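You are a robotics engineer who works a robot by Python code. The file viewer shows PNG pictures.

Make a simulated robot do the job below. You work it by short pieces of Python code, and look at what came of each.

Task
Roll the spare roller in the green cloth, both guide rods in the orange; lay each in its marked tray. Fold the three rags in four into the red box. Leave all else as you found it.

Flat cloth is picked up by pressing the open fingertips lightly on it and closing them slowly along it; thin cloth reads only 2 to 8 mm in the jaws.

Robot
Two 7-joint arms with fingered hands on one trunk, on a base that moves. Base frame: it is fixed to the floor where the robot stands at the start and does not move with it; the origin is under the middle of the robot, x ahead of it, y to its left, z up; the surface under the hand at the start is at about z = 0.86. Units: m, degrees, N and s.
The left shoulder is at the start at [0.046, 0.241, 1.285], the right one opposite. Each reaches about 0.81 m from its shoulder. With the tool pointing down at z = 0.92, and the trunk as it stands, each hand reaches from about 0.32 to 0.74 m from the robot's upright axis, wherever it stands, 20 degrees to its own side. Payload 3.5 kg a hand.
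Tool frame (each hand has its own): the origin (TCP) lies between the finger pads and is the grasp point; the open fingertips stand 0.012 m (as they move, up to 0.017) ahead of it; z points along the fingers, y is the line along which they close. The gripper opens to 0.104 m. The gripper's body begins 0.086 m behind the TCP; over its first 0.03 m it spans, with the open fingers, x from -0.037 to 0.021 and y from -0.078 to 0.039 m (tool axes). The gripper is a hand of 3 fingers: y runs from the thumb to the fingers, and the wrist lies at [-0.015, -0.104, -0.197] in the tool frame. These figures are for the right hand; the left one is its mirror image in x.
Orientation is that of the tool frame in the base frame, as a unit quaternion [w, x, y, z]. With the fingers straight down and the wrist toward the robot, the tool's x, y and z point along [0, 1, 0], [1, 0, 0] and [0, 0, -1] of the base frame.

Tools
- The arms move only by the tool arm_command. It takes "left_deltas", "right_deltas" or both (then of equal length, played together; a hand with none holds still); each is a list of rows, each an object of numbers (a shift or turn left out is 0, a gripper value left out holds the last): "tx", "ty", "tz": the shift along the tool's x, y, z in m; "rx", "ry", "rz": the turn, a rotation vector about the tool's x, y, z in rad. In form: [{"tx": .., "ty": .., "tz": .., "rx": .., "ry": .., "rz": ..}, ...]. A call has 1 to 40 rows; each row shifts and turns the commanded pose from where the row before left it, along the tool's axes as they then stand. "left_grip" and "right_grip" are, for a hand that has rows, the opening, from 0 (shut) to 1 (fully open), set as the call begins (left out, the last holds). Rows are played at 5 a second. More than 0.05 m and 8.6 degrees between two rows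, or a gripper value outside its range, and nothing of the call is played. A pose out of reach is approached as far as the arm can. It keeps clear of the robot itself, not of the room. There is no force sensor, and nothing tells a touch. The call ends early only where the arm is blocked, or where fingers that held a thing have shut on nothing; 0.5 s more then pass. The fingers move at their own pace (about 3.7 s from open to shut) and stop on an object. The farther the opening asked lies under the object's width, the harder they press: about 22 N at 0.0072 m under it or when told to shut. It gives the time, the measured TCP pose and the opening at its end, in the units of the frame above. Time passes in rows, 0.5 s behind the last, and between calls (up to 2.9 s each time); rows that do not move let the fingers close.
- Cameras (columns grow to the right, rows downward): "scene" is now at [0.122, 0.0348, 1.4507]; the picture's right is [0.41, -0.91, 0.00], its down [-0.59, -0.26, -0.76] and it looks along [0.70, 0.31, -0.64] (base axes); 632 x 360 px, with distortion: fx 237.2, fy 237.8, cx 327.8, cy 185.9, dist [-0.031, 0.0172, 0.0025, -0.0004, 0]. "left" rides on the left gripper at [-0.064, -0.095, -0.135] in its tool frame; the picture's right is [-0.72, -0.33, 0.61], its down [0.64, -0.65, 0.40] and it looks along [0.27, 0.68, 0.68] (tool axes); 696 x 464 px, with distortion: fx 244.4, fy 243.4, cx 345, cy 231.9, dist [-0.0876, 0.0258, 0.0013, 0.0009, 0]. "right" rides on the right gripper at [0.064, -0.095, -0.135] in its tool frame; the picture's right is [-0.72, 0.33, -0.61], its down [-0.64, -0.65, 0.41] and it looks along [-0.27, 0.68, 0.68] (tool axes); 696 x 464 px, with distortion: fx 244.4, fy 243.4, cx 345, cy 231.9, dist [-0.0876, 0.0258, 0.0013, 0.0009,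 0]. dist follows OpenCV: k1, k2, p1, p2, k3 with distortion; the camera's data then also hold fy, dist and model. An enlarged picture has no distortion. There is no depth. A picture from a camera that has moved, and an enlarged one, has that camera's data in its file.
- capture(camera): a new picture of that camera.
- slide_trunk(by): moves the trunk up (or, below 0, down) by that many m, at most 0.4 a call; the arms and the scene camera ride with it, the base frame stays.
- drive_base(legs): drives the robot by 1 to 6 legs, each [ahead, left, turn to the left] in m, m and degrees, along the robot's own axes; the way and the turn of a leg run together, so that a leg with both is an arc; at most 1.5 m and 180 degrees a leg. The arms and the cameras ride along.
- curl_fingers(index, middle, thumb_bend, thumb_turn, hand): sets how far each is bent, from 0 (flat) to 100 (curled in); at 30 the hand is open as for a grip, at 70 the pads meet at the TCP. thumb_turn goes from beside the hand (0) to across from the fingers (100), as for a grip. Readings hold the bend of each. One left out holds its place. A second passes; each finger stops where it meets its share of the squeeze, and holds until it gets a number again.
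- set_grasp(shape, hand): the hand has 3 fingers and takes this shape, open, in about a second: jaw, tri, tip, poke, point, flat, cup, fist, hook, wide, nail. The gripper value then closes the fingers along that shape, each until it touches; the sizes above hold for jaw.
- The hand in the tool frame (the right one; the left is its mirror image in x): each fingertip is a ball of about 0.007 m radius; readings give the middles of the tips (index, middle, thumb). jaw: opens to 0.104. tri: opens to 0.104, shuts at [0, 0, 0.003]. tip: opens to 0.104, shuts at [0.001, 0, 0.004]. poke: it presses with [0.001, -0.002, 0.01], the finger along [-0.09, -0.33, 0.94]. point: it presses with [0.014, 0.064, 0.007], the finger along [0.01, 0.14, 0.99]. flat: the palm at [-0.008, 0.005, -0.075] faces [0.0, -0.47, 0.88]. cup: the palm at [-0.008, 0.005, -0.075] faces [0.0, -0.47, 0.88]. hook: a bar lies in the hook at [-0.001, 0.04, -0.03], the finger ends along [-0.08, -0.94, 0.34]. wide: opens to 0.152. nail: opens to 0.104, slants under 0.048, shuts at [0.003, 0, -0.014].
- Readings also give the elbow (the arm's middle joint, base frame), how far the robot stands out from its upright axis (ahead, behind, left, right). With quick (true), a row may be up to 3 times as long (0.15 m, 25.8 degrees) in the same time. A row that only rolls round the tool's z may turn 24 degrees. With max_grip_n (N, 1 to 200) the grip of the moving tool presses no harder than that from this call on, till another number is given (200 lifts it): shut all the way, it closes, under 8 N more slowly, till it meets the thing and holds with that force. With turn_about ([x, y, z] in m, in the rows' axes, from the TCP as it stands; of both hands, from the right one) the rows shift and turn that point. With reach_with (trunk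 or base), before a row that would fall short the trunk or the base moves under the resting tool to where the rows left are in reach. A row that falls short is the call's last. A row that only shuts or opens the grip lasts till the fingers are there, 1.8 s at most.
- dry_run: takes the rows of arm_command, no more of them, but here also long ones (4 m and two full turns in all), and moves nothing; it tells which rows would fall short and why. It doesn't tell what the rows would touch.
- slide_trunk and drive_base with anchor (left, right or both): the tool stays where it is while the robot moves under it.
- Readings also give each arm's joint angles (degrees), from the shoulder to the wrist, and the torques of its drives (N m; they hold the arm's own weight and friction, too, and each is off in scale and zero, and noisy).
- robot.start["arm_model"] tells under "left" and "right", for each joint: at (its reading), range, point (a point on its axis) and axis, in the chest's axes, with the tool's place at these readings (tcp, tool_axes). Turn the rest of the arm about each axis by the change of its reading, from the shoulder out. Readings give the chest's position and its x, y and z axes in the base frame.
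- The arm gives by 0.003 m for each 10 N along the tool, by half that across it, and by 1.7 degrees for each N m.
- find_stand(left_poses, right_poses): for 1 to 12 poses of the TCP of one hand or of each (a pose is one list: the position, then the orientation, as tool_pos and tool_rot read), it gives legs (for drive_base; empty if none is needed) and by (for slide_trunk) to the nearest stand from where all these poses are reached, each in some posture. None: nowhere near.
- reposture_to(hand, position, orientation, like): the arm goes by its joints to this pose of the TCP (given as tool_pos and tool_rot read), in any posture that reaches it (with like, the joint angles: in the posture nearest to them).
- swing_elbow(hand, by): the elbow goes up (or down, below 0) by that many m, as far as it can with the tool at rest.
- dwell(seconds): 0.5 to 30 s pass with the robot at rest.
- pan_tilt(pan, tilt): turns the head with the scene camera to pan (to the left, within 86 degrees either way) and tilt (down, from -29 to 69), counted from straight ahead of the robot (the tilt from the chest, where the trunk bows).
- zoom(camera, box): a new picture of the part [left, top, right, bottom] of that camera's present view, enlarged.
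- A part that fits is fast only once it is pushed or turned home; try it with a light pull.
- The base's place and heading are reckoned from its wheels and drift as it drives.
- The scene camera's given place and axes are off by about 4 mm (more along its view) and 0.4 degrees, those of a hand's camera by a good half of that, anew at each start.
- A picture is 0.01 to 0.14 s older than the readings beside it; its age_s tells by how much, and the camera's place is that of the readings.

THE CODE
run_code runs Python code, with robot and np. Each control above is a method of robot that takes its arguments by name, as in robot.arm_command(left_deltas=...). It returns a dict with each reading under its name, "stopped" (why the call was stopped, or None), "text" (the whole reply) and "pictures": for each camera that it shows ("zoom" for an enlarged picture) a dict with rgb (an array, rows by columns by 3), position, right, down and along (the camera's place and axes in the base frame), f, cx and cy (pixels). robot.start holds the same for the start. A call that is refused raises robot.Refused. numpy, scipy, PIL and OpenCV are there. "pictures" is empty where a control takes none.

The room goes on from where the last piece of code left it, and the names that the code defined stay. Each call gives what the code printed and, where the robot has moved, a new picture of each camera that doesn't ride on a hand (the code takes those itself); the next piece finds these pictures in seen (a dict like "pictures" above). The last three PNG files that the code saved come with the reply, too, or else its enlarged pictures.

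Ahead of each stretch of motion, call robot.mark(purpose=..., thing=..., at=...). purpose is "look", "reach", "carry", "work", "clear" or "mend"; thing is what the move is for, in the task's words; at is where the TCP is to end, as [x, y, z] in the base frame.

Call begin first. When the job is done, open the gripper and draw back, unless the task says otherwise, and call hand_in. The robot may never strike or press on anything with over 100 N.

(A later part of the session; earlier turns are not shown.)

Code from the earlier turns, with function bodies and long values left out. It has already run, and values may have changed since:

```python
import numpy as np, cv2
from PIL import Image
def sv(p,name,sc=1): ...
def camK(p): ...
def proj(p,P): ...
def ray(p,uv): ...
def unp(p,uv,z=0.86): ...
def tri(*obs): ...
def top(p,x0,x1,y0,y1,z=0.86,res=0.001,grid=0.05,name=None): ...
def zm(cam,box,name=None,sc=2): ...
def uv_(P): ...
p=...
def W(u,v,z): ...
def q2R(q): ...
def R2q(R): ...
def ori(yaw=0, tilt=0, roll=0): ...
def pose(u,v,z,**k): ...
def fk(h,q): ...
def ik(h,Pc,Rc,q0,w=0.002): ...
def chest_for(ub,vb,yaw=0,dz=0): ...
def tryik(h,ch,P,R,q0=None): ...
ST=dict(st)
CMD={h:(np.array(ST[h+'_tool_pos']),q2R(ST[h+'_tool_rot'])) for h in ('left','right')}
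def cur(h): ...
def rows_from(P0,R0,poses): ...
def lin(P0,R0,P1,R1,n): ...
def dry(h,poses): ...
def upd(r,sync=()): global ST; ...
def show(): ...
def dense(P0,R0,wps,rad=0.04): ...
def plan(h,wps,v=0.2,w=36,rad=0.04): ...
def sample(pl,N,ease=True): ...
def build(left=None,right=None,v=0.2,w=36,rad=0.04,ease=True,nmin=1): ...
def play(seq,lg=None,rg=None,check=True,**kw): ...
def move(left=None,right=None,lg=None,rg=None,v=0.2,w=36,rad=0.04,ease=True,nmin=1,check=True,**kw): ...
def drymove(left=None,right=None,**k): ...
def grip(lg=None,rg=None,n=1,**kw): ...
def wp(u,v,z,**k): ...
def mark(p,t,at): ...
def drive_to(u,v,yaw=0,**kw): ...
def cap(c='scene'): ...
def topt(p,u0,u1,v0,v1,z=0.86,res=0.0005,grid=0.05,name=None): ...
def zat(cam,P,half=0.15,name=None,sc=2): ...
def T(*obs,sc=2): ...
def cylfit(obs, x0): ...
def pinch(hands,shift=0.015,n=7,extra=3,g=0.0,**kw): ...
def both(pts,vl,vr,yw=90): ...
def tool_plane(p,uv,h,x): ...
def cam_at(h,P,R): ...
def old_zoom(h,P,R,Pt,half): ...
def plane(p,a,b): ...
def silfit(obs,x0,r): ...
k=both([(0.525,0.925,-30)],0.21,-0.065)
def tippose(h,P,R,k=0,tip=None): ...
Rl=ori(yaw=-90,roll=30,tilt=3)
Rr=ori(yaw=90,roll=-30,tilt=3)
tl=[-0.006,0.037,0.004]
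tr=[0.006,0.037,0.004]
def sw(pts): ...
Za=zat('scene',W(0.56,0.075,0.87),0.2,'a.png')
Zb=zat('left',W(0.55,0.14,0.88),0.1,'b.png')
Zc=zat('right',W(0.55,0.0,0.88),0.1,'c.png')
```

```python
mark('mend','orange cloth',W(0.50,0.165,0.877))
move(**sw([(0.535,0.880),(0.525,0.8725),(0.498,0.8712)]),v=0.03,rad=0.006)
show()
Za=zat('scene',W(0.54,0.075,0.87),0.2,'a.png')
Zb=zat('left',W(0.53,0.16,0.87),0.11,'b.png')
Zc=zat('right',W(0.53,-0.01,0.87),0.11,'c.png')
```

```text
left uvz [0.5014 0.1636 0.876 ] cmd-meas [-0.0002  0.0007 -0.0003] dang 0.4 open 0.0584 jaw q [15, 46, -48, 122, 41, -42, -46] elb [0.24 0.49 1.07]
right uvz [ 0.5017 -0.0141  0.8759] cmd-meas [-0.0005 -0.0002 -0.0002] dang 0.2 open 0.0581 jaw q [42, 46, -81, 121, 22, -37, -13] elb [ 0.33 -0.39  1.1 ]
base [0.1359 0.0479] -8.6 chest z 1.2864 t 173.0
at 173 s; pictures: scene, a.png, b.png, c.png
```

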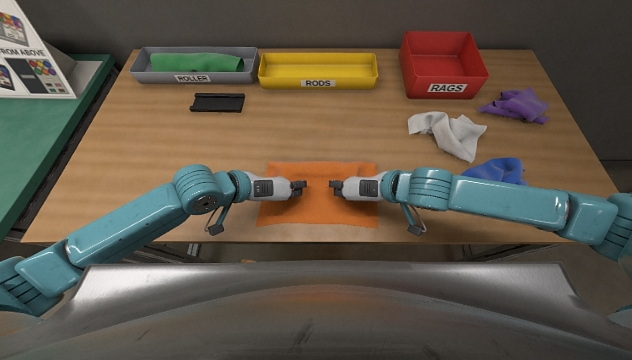

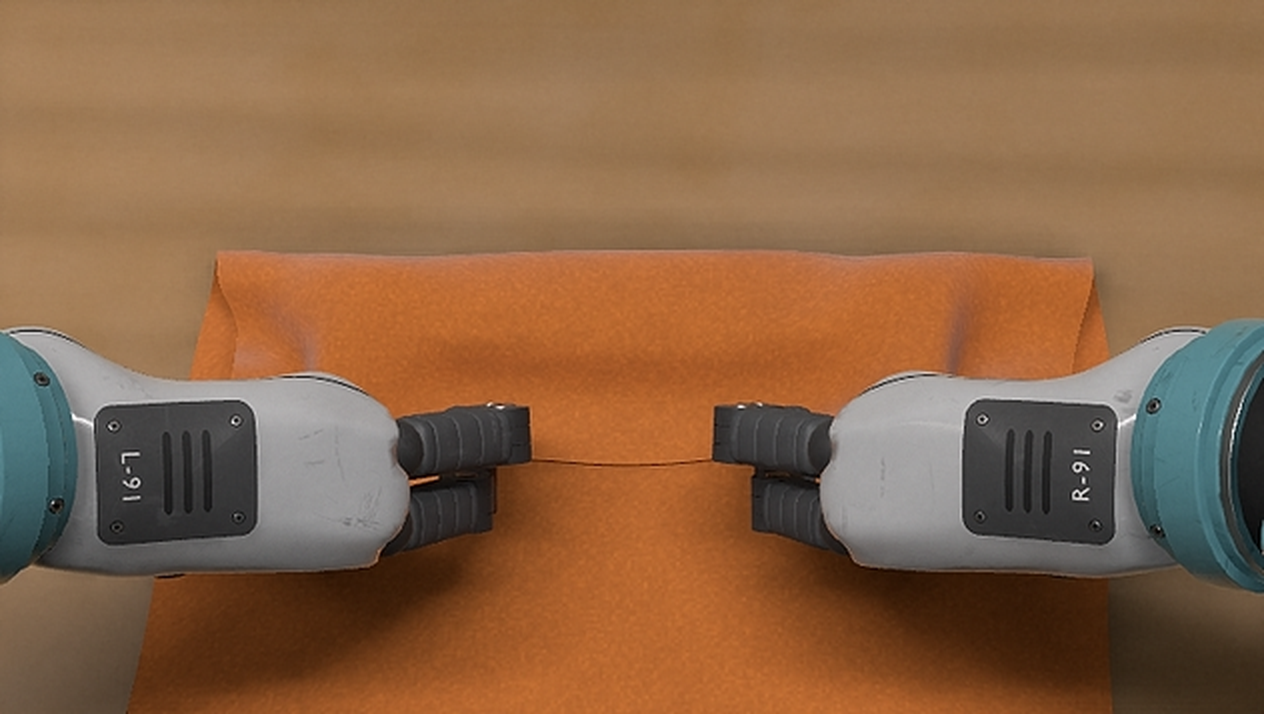

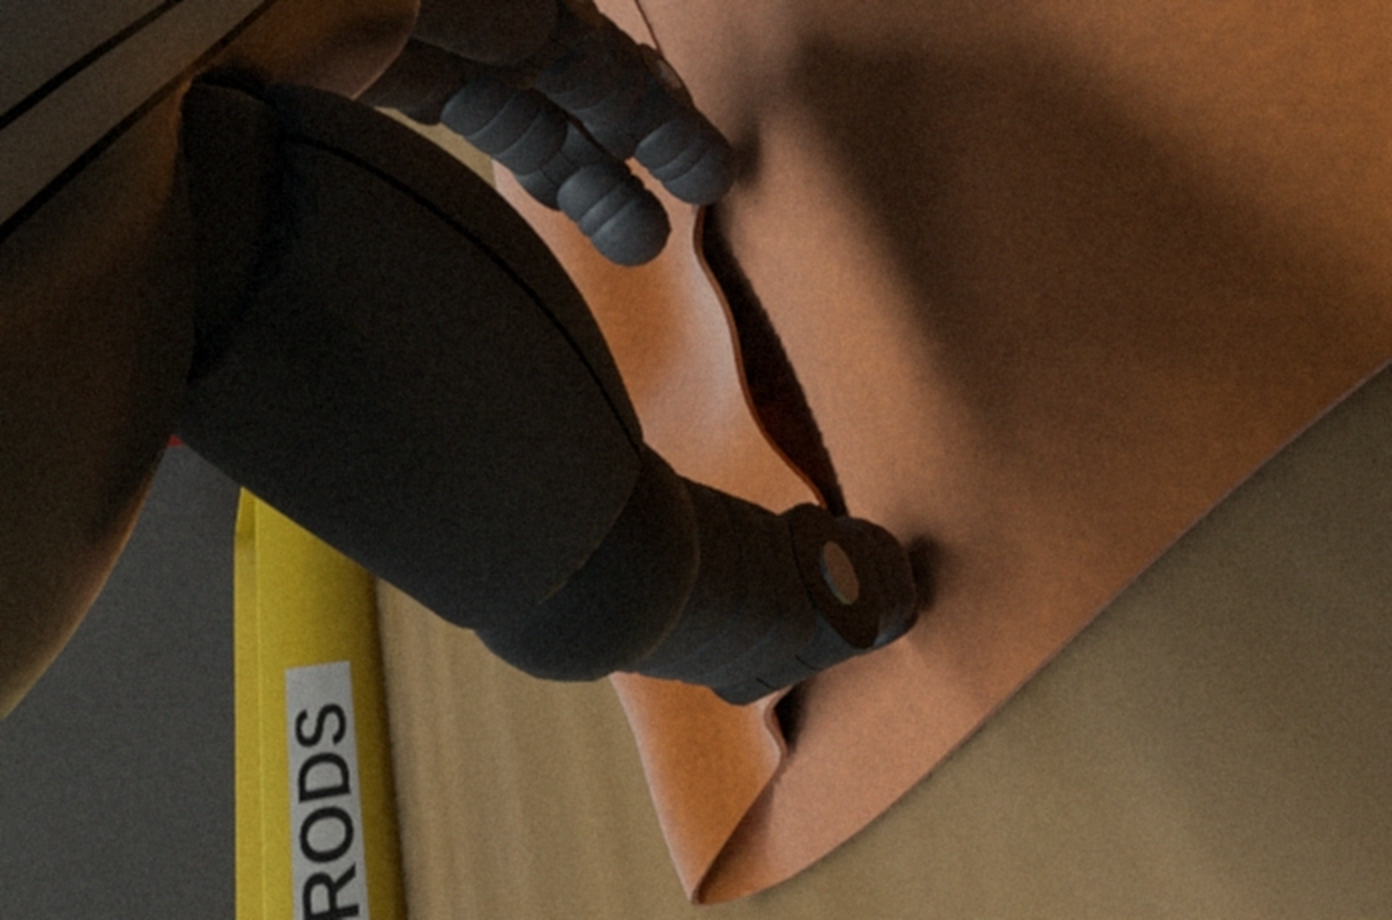

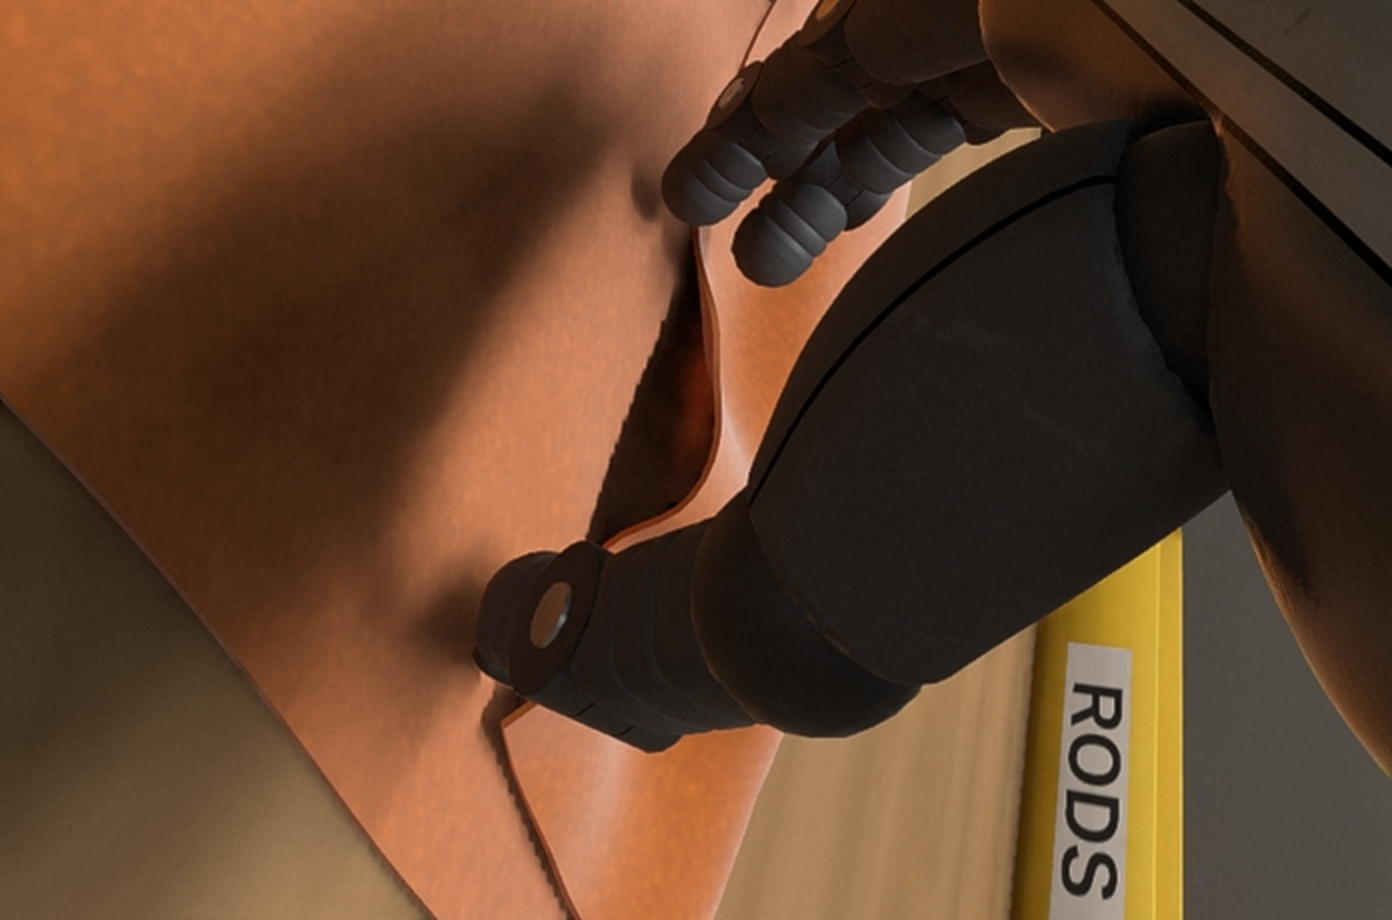

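```python
mark('reach','orange cloth',W(0.411,0.20,0.87))
move(left=[wp(0.49,0.17,0.905,yaw=-90,roll=20)],right=[wp(0.49,-0.02,0.905,yaw=90,roll=-20)],v=0.15,ease=False)
upd(robot.set_grasp(shape='tip',hand='left')); upd(robot.set_grasp(shape='tip',hand='right'))
Za=zat('scene',W(0.5,0.075,0.87),0.25,'a.png')
move(left=[wp(0.42,0.20,0.90,yaw=-90,roll=15),wp(0.412,0.202,0.885,yaw=-90,roll=15)],right=[wp(0.42,-0.042,0.90,yaw=90,roll=-15),wp(0.411,-0.044,0.885,yaw=90,roll=-15)],lg=0.24,rg=0.24,nmin=12)
show(); print(ST['left_fingertips'],ST['right_fingertips'])
Zb=zat('left',W(0.412,0.20,0.87),0.08,'b.png')
Zc=zat('right',W(0.412,-0.044,0.87),0.08,'c.png')
```

```text
left uvz [0.4119 0.2017 0.8843] cmd-meas [0.0001 0.0003 0.0007] dang 0.5 open 0.0258 tip q [11, 58, -48, 133, 50, -49, -39] elb [0.22 0.54 1.11]
right uvz [ 0.4111 -0.0438  0.8845] cmd-meas [-0.0001 -0.0002  0.0005] dang 0.4 open 0.0243 tip q [43, 54, -85, 133, 34, -45, -10] elb [ 0.31 -0.42  1.13]
base [0.1359 0.0479] -8.6 chest z 1.2864 t 179.5
[[0.0007, 0.0191, 0.0037], [0.0101, -0.0045, -0.0472], [0.0007, -0.0195, 0.0032]] [[0.0003, 0.0188, 0.0043], [-0.0093, -0.0034, -0.0469], [0.0006, -0.0202, 0.0028]]
at 180 s; pictures: scene, a.png, b.png, c.png
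```

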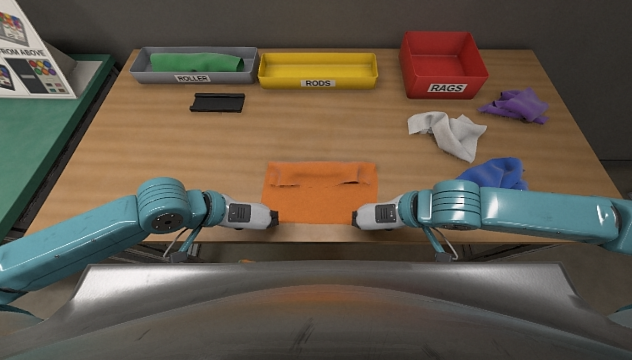

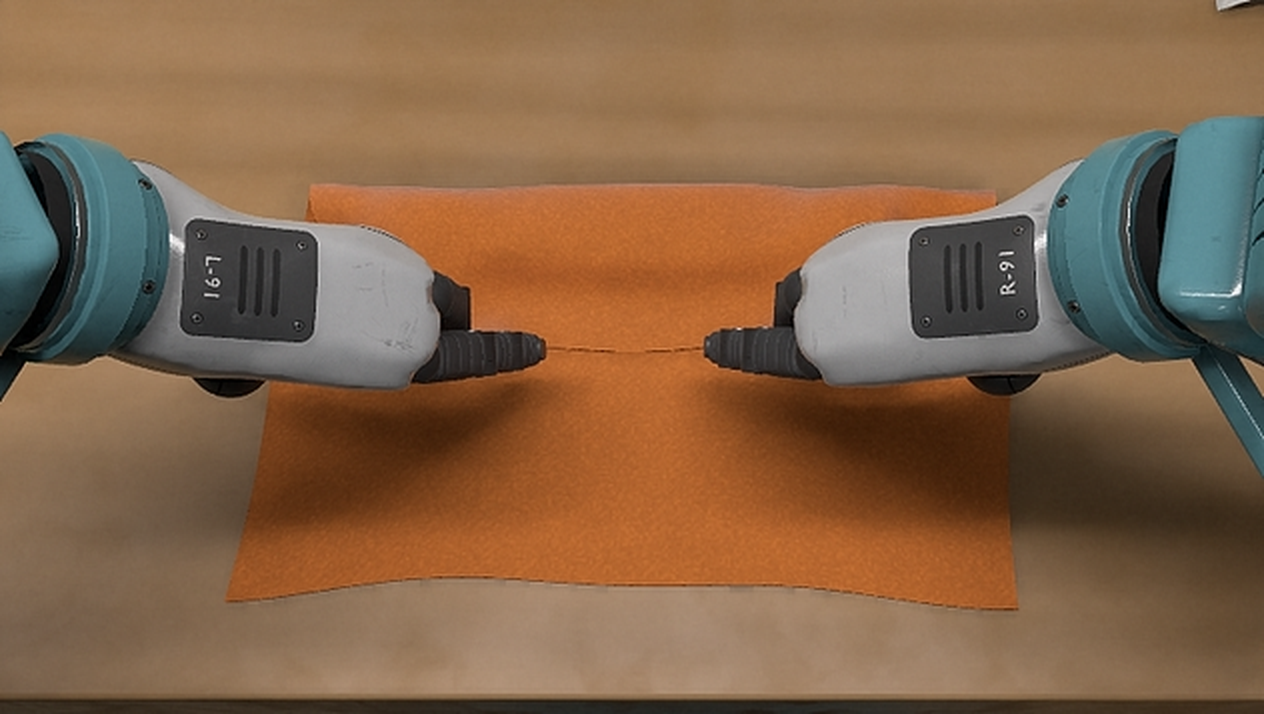

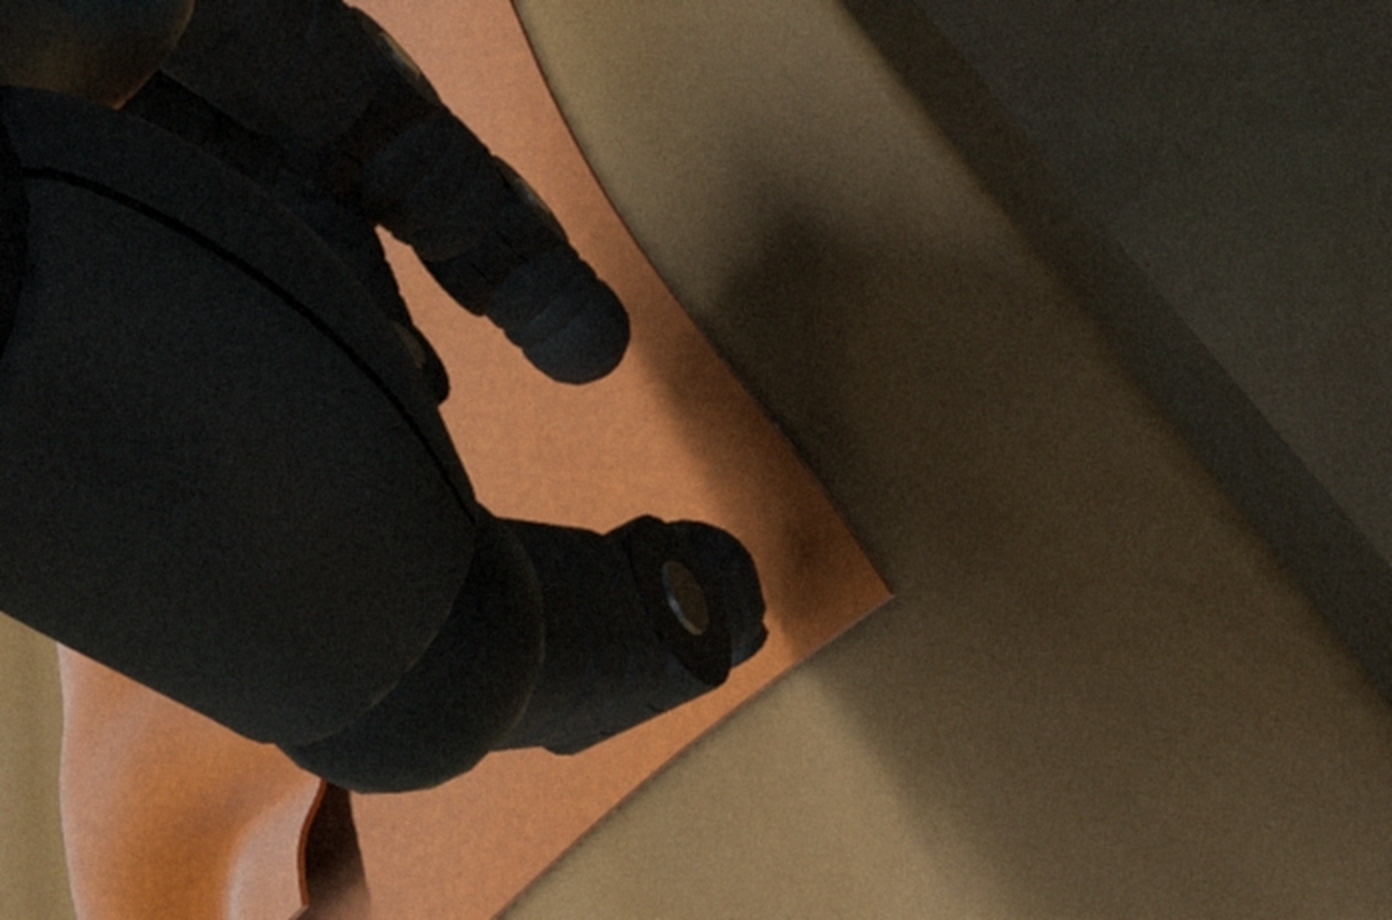

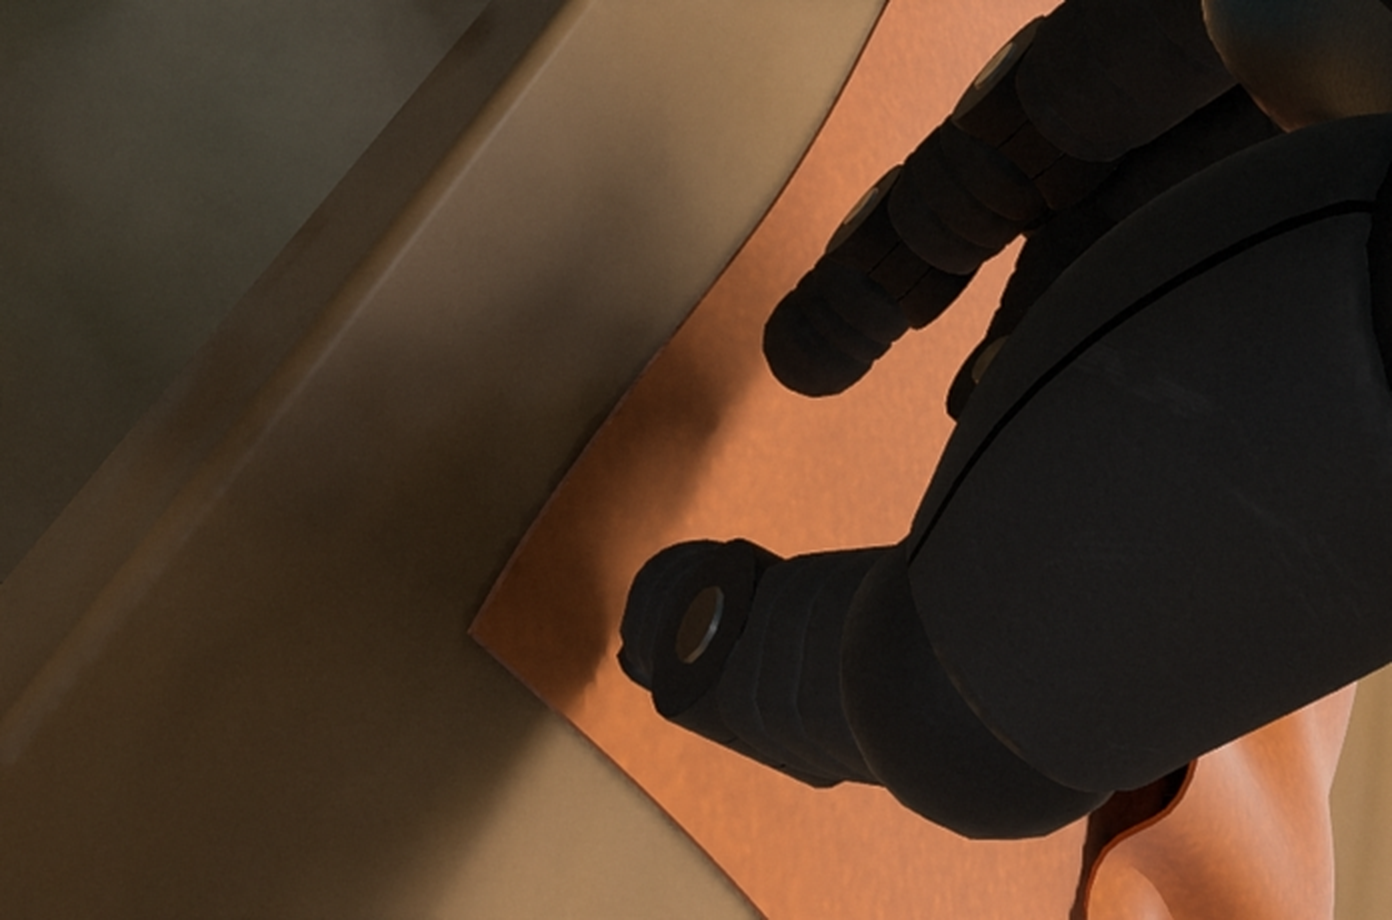

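```python
show()
p=cap('scene'); sv(p,'scene',2)
pl=cap('left'); sv(pl,'left',1)
pr=cap('right'); sv(pr,'right',1)
import inspect
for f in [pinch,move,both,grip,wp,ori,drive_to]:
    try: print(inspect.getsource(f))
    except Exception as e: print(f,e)
```

```text
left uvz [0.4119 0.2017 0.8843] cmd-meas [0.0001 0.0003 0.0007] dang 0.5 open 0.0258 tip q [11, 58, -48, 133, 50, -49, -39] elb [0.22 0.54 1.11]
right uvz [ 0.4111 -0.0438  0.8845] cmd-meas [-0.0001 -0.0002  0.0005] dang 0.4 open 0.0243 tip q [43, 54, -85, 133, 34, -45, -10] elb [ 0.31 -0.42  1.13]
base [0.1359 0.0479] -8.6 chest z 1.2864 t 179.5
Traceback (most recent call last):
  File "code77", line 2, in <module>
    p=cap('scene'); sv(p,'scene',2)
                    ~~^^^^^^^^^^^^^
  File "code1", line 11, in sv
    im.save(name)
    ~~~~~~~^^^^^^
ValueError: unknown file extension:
at 180 s; pictures: none, as the robot has not moved
```

```python
p=cap('scene'); sv(p,'scene.png',2)
pl=cap('left'); sv(pl,'left.png',1)
pr=cap('right'); sv(pr,'right.png',1)
```

```text
at 180 s; pictures: scene.png, left.png, right.png
```

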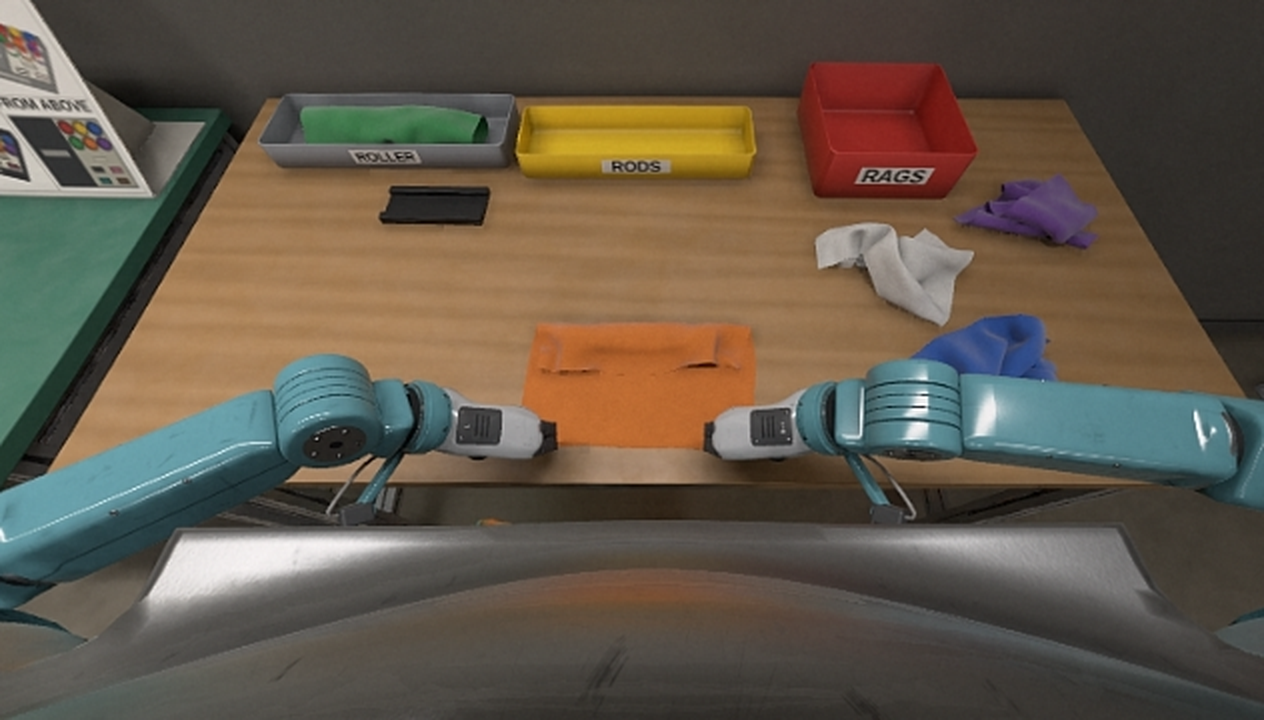

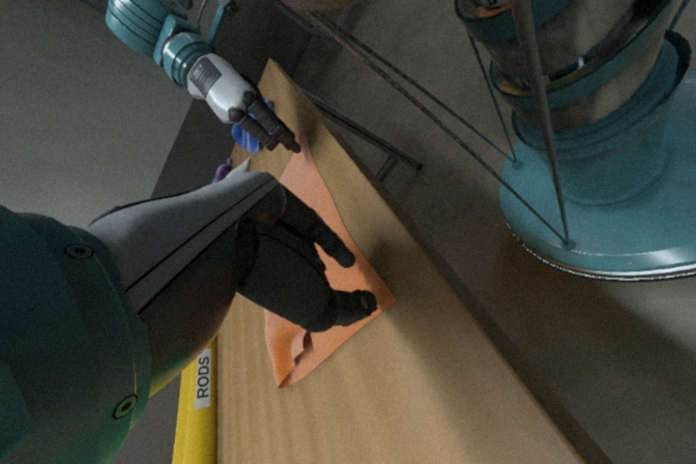

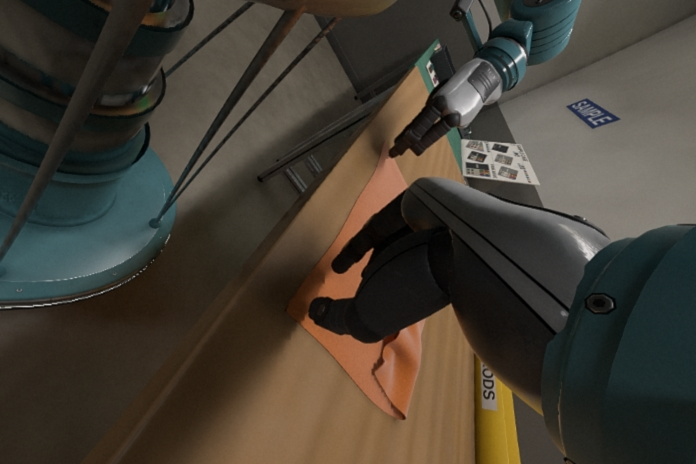

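```python
mark('reach','orange cloth',W(0.412,0.202,0.870))
move(left=[wp(0.412,0.202,0.870,yaw=-90,roll=15)],right=[wp(0.411,-0.044,0.870,yaw=90,roll=-15)],v=0.05)
show()
pinch(['left','right'],0.010,n=5,extra=2)
show()
zat('left',CMD['left'][0],0.08,'l.png'); zat('right',CMD['right'][0],0.08,'r.png')
```

```text
left uvz [0.4122 0.2011 0.8723] cmd-meas [-0.0002  0.0009 -0.0023] dang 0.6 open 0.0259 tip q [10, 57, -49, 131, 49, -48, -40] elb [0.22 0.53 1.11]
right uvz [ 0.4113 -0.0429  0.8724] cmd-meas [-0.0003 -0.0011 -0.0024] dang 0.5 open 0.0246 tip q [42, 53, -86, 131, 33, -43, -11] elb [ 0.31 -0.41  1.12]
base [0.1359 0.0479] -8.6 chest z 1.2866 t 180.4
left uvz [0.4117 0.1908 0.8713] cmd-meas [ 0.0003  0.0012 -0.0013] dang 0.6 open 0.0 tip q [11, 55, -49, 131, 47, -49, -39] elb [0.22 0.53 1.1 ]
right uvz [ 0.4107 -0.0323  0.873 ] cmd-meas [ 0.0003 -0.0017 -0.003 ] dang 0.4 open 0.0 tip q [41, 51, -85, 131, 32, -45, -10] elb [ 0.31 -0.41  1.12]
base [0.1359 0.0479] -8.6 chest z 1.2864 t 182.4
at 183 s; pictures: scene, l.png, r.png
```

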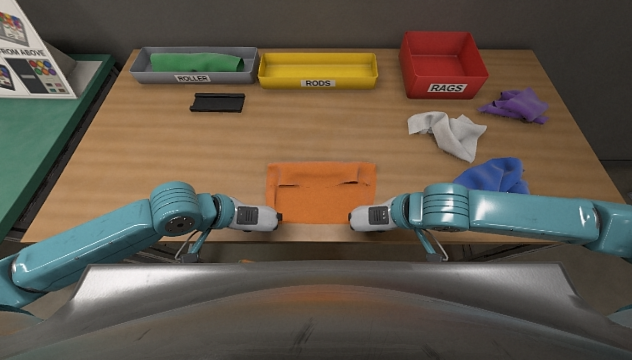

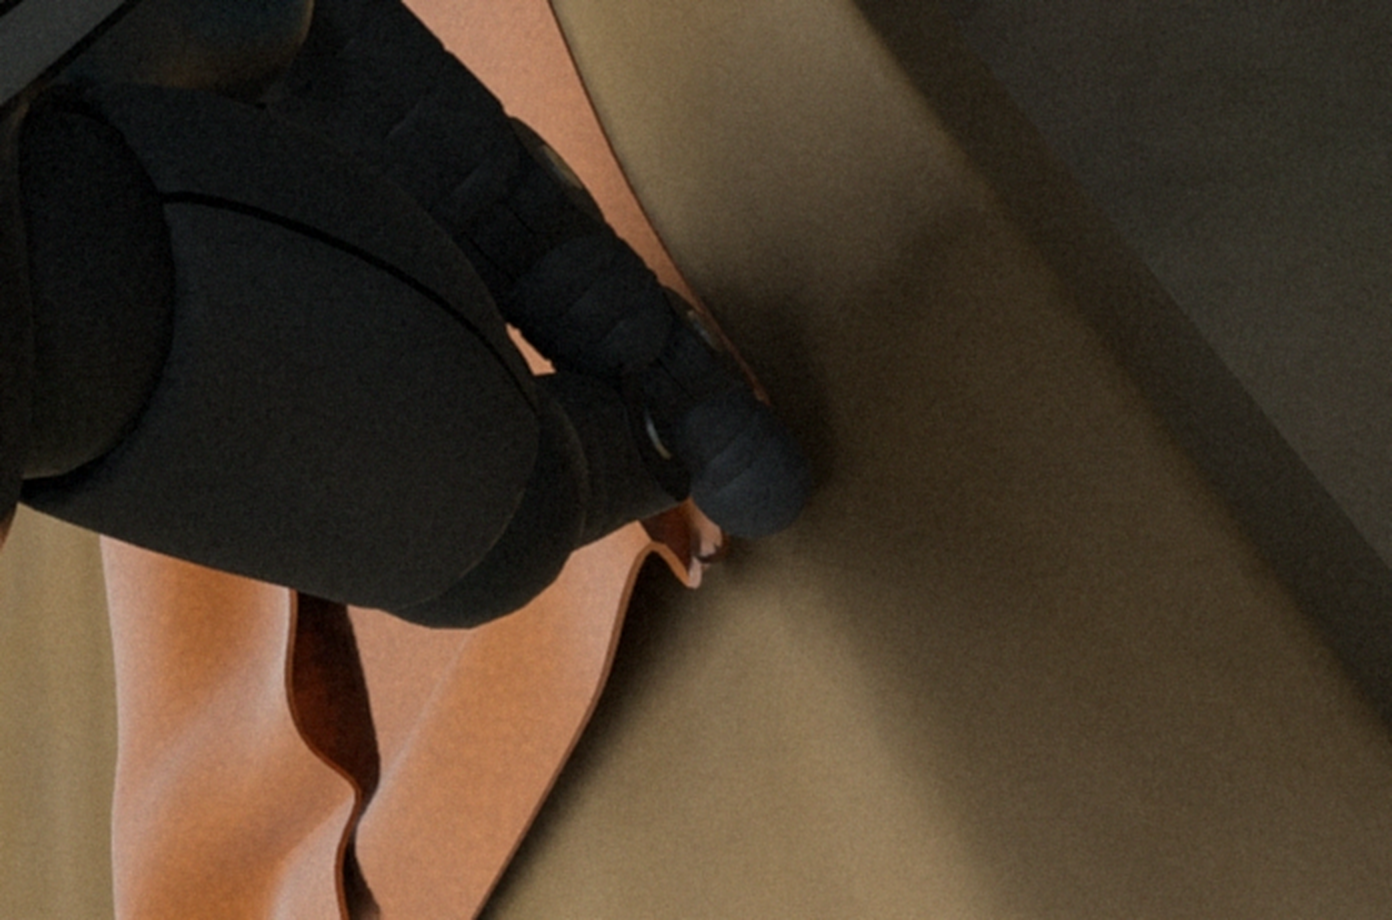

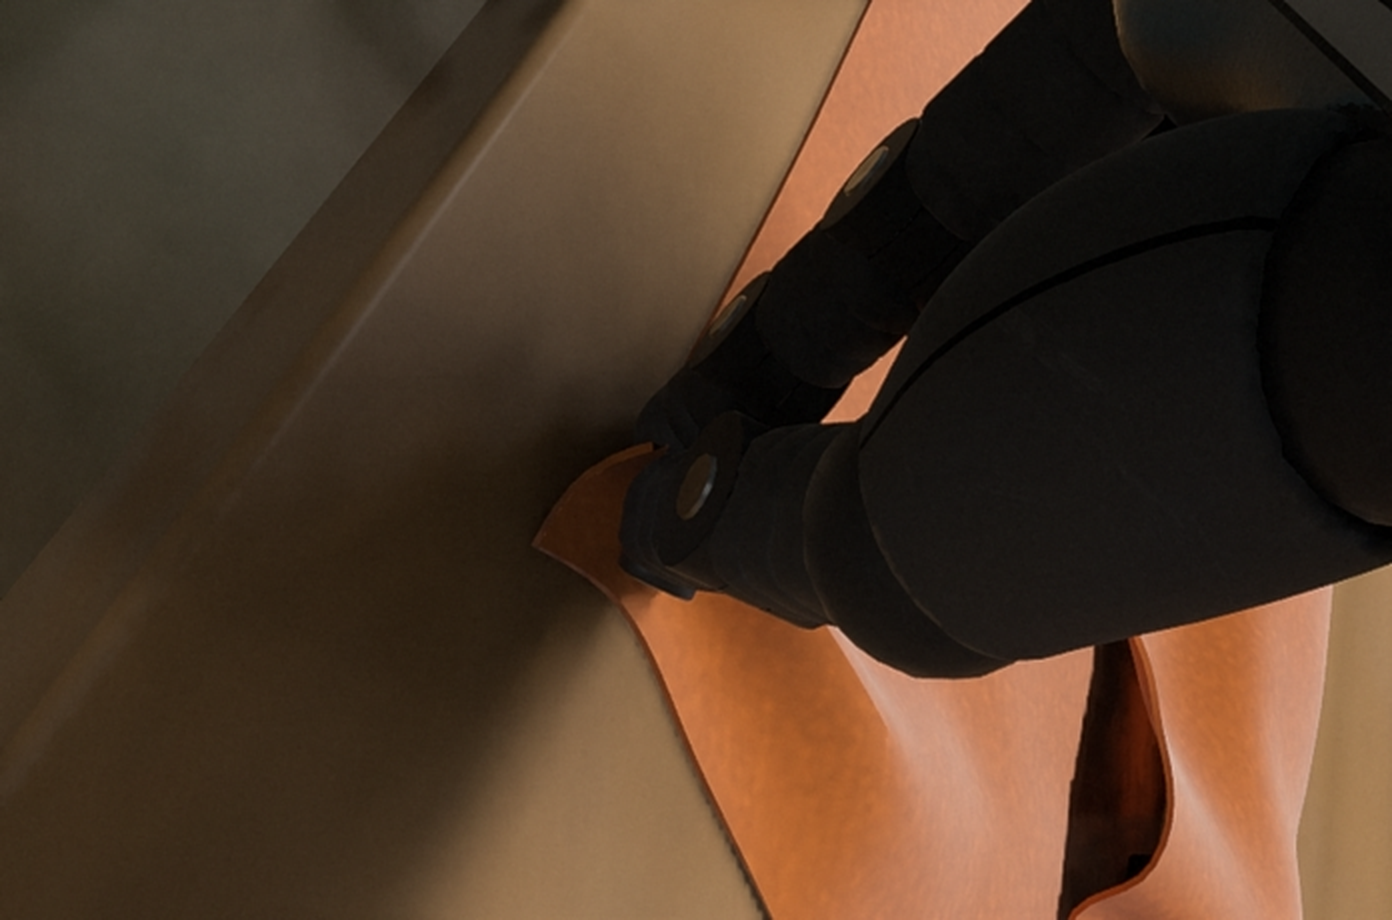

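```python
for k,v in ST.items():
    if any(s in k.lower() for s in ['finger','tip','bend','grip','open','shape']): print(k,v)
zat('right',CMD['left'][0],0.05,'r.png'); zat('left',CMD['right'][0],0.05,'l.png')
```

```text
left_opening 0.0
left_shape tip
left_bend [72.0, 95.0, 71.0, 100.0]
left_fingertips [[-0.0033, -0.0031, 0.0024], [0.0093, -0.0043, -0.0512], [0.0073, 0.0017, 0.0]]
right_opening 0.0
right_shape tip
right_bend [70.0, 95.0, 70.0, 100.0]
right_fingertips [[0.0015, 0.0028, 0.0037], [-0.0089, -0.0043, -0.0501], [-0.0012, -0.0076, 0.0039]]
at 183 s; pictures: r.png, l.png
```

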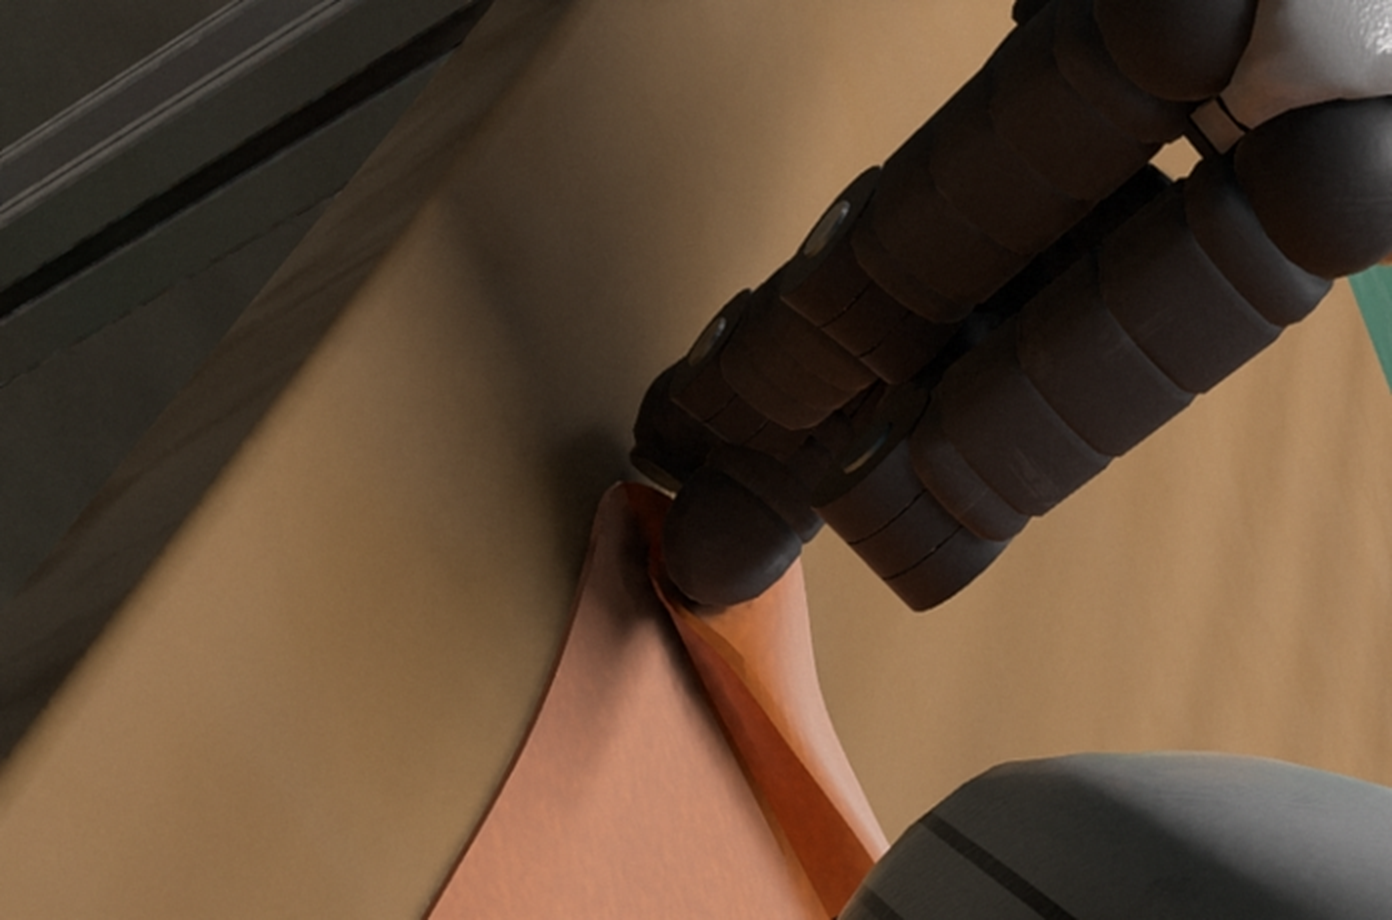

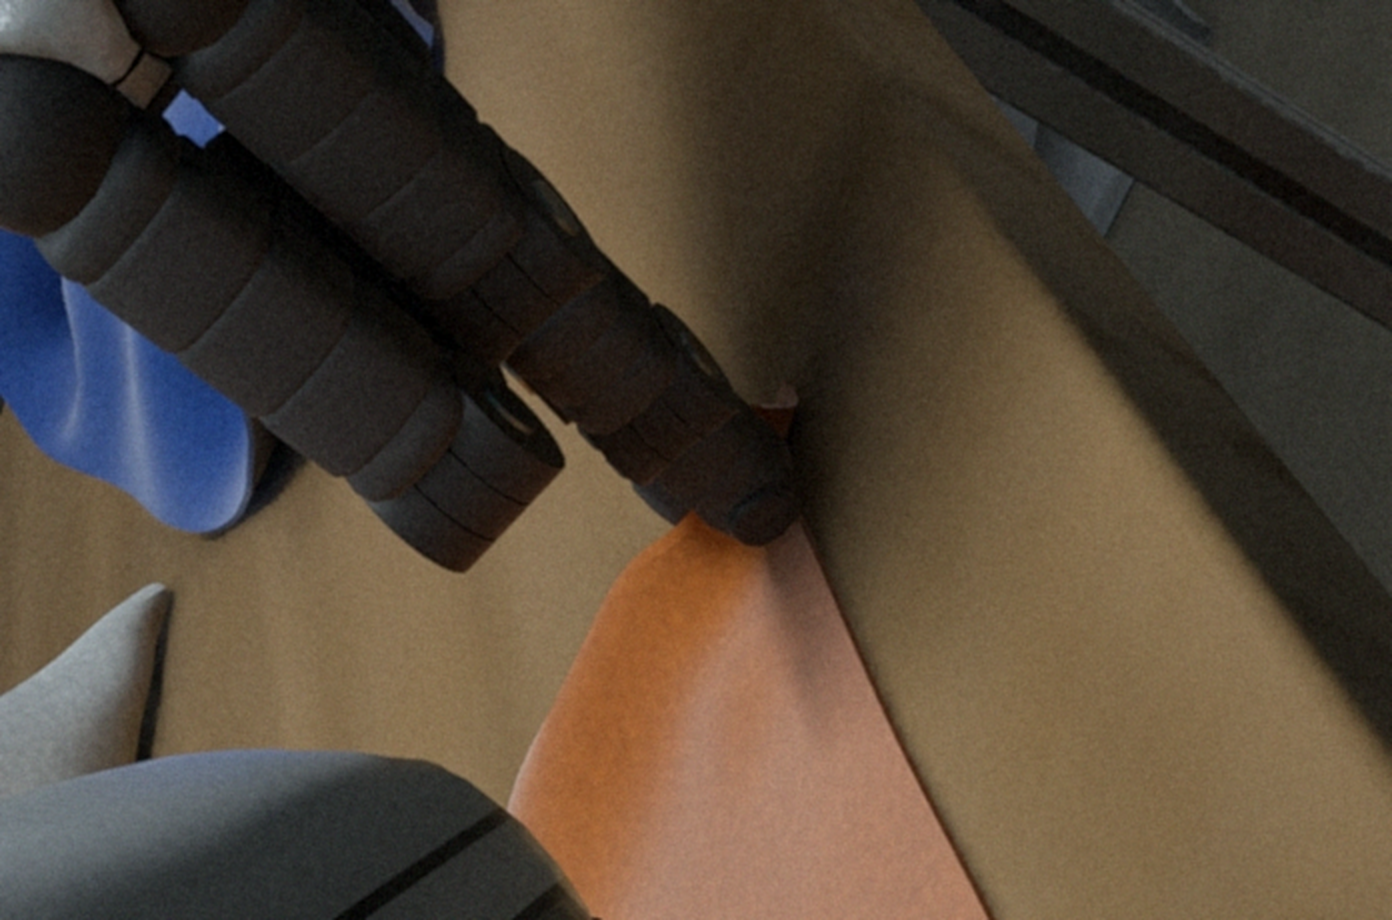

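```python
mark('work','orange cloth',W(0.65,0.192,0.875))
move(left=[wp(0.418,0.192,0.89,yaw=-90,roll=15),wp(0.432,0.192,0.912,yaw=-90,roll=15)],right=[wp(0.417,-0.034,0.89,yaw=90,roll=-15),wp(0.431,-0.034,0.912,yaw=90,roll=-15)],v=0.08)
show()
print(ST['left_fingertips'],ST['right_fingertips'])
zat('right',CMD['left'][0],0.12,'r.png'); zat('left',CMD['right'][0],0.12,'l.png')
```

```text
left uvz [0.4323 0.1919 0.912 ] cmd-meas [-0.0003  0.0001  0.    ] dang 0.5 open 0.0 tip q [17, 56, -47, 134, 53, -56, -37] elb [0.24 0.53 1.11]
right uvz [ 0.4312 -0.0343  0.9123] cmd-meas [-0.0002  0.0003 -0.0003] dang 0.2 open 0.0 tip q [48, 52, -83, 134, 41, -49, -11] elb [ 0.33 -0.41  1.14]
base [0.1359 0.0479] -8.6 chest z 1.2864 t 184.3
[[-0.0039, -0.0053, -0.0011], [0.0085, -0.0021, -0.0592], [0.0063, 0.0031, 0.0004]] [[0.0036, -0.0059, -0.0007], [-0.009, -0.002, -0.0593], [-0.0073, 0.0028, 0.0006]]
at 185 s; pictures: scene, r.png, l.png
```

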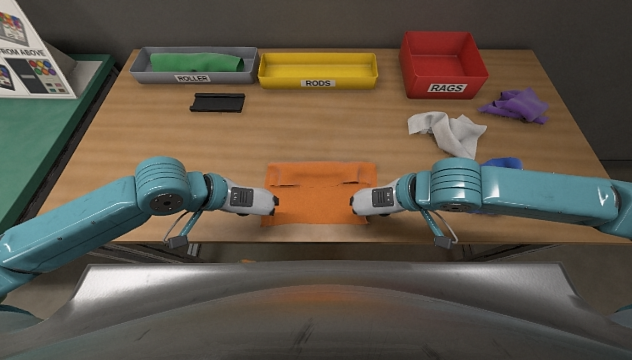

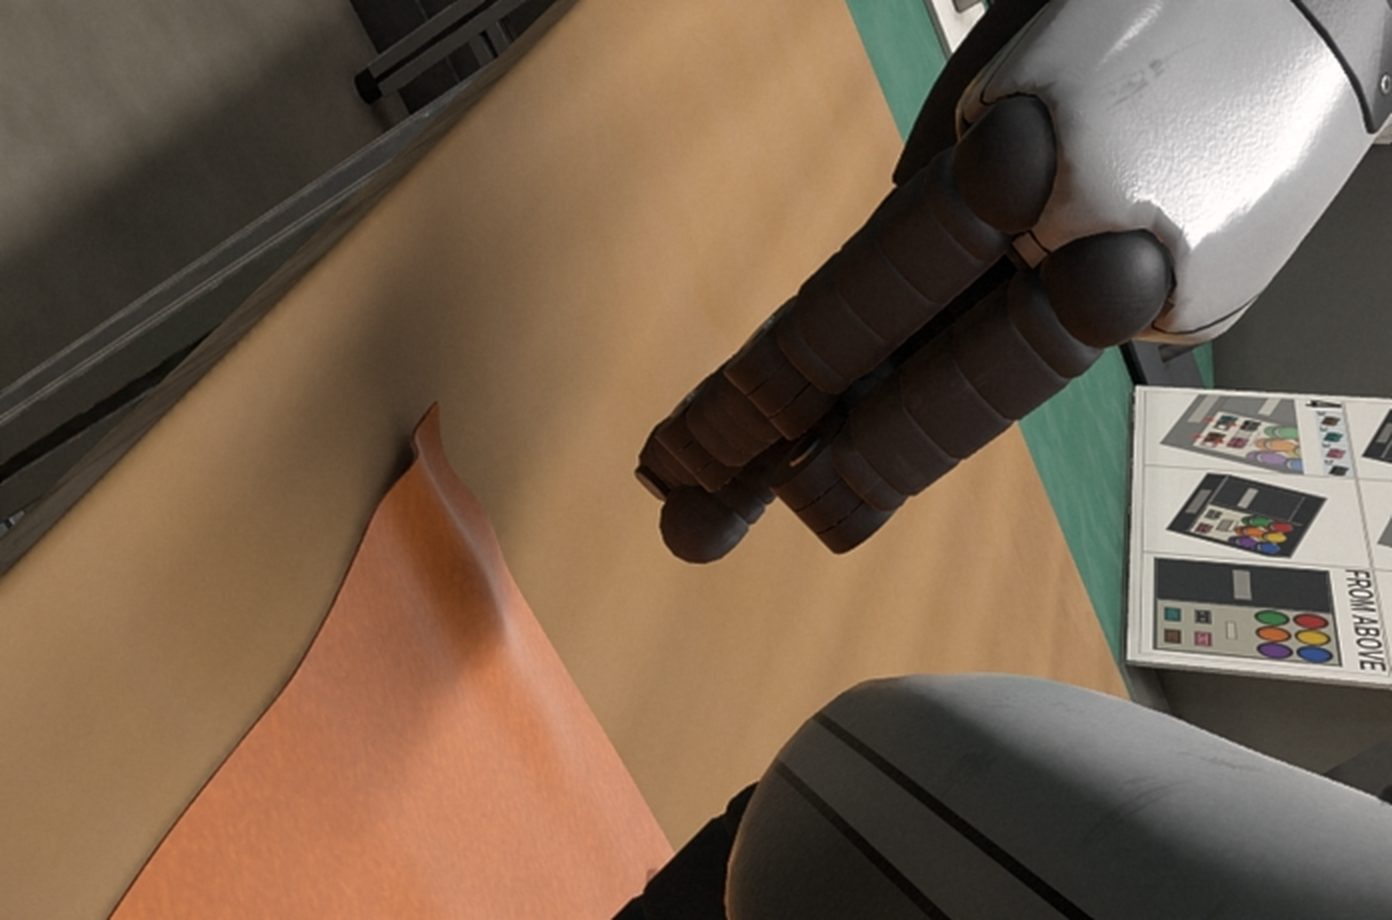

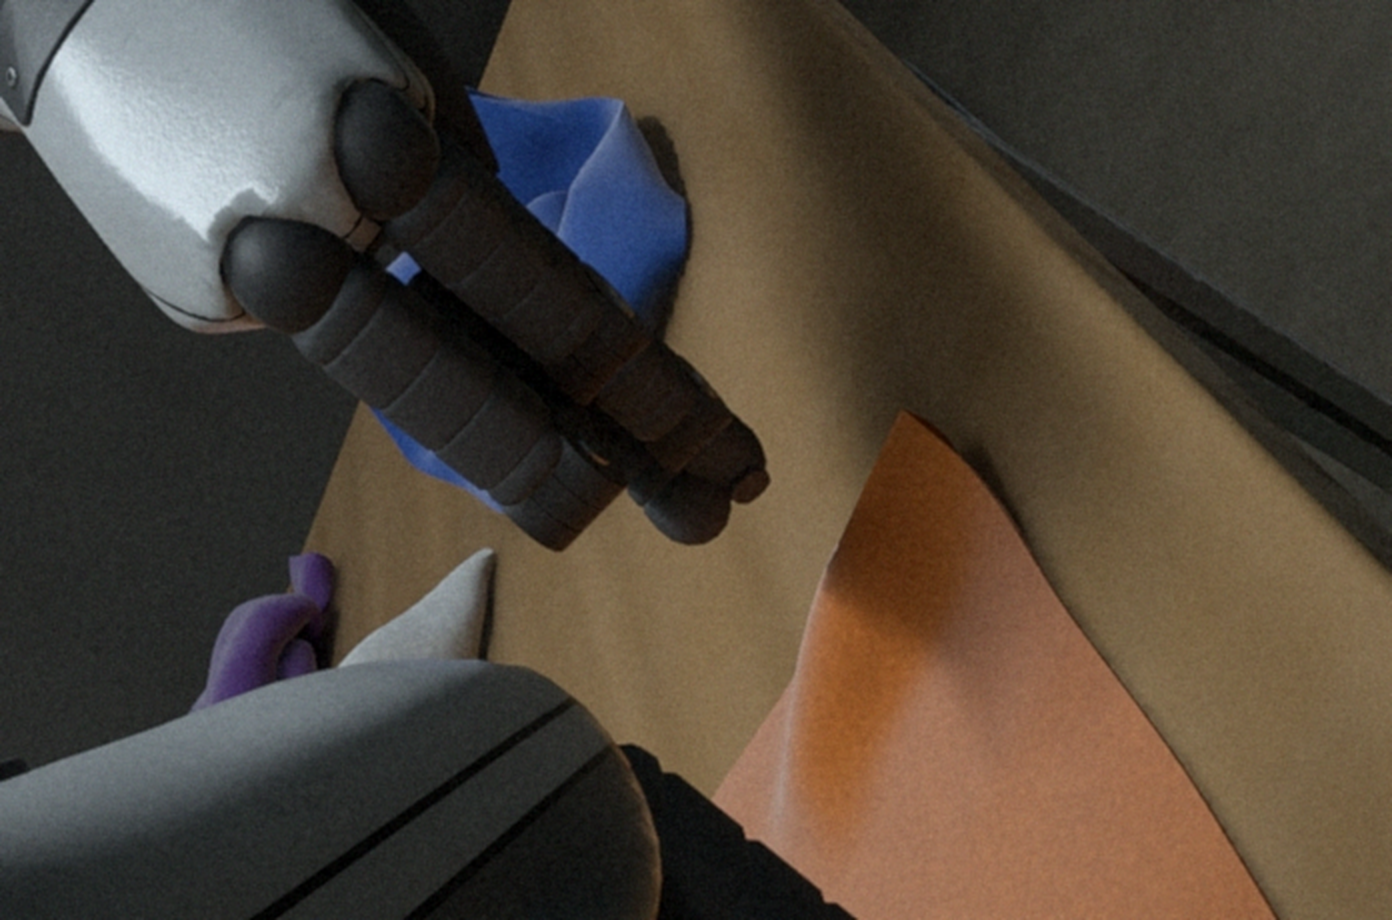

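```python
p=zat('scene',W(0.47,0.078,0.86),0.22,'z.png')
topt(p,0.36,0.62,-0.12,0.28,0.862,0.0004,name='top.png')
pl=cap('left'); pr=cap('right')
a=topt(pl,0.36,0.50,0.14,0.28,0.862,0.00025,grid=0.02); b=topt(pr,0.36,0.50,-0.12,0.02,0.862,0.00025,grid=0.02)
Image.fromarray(np.hstack([a,b])).save('lr.png')
```

```text
at 186 s; pictures: z.png, top.png, lr.png
```

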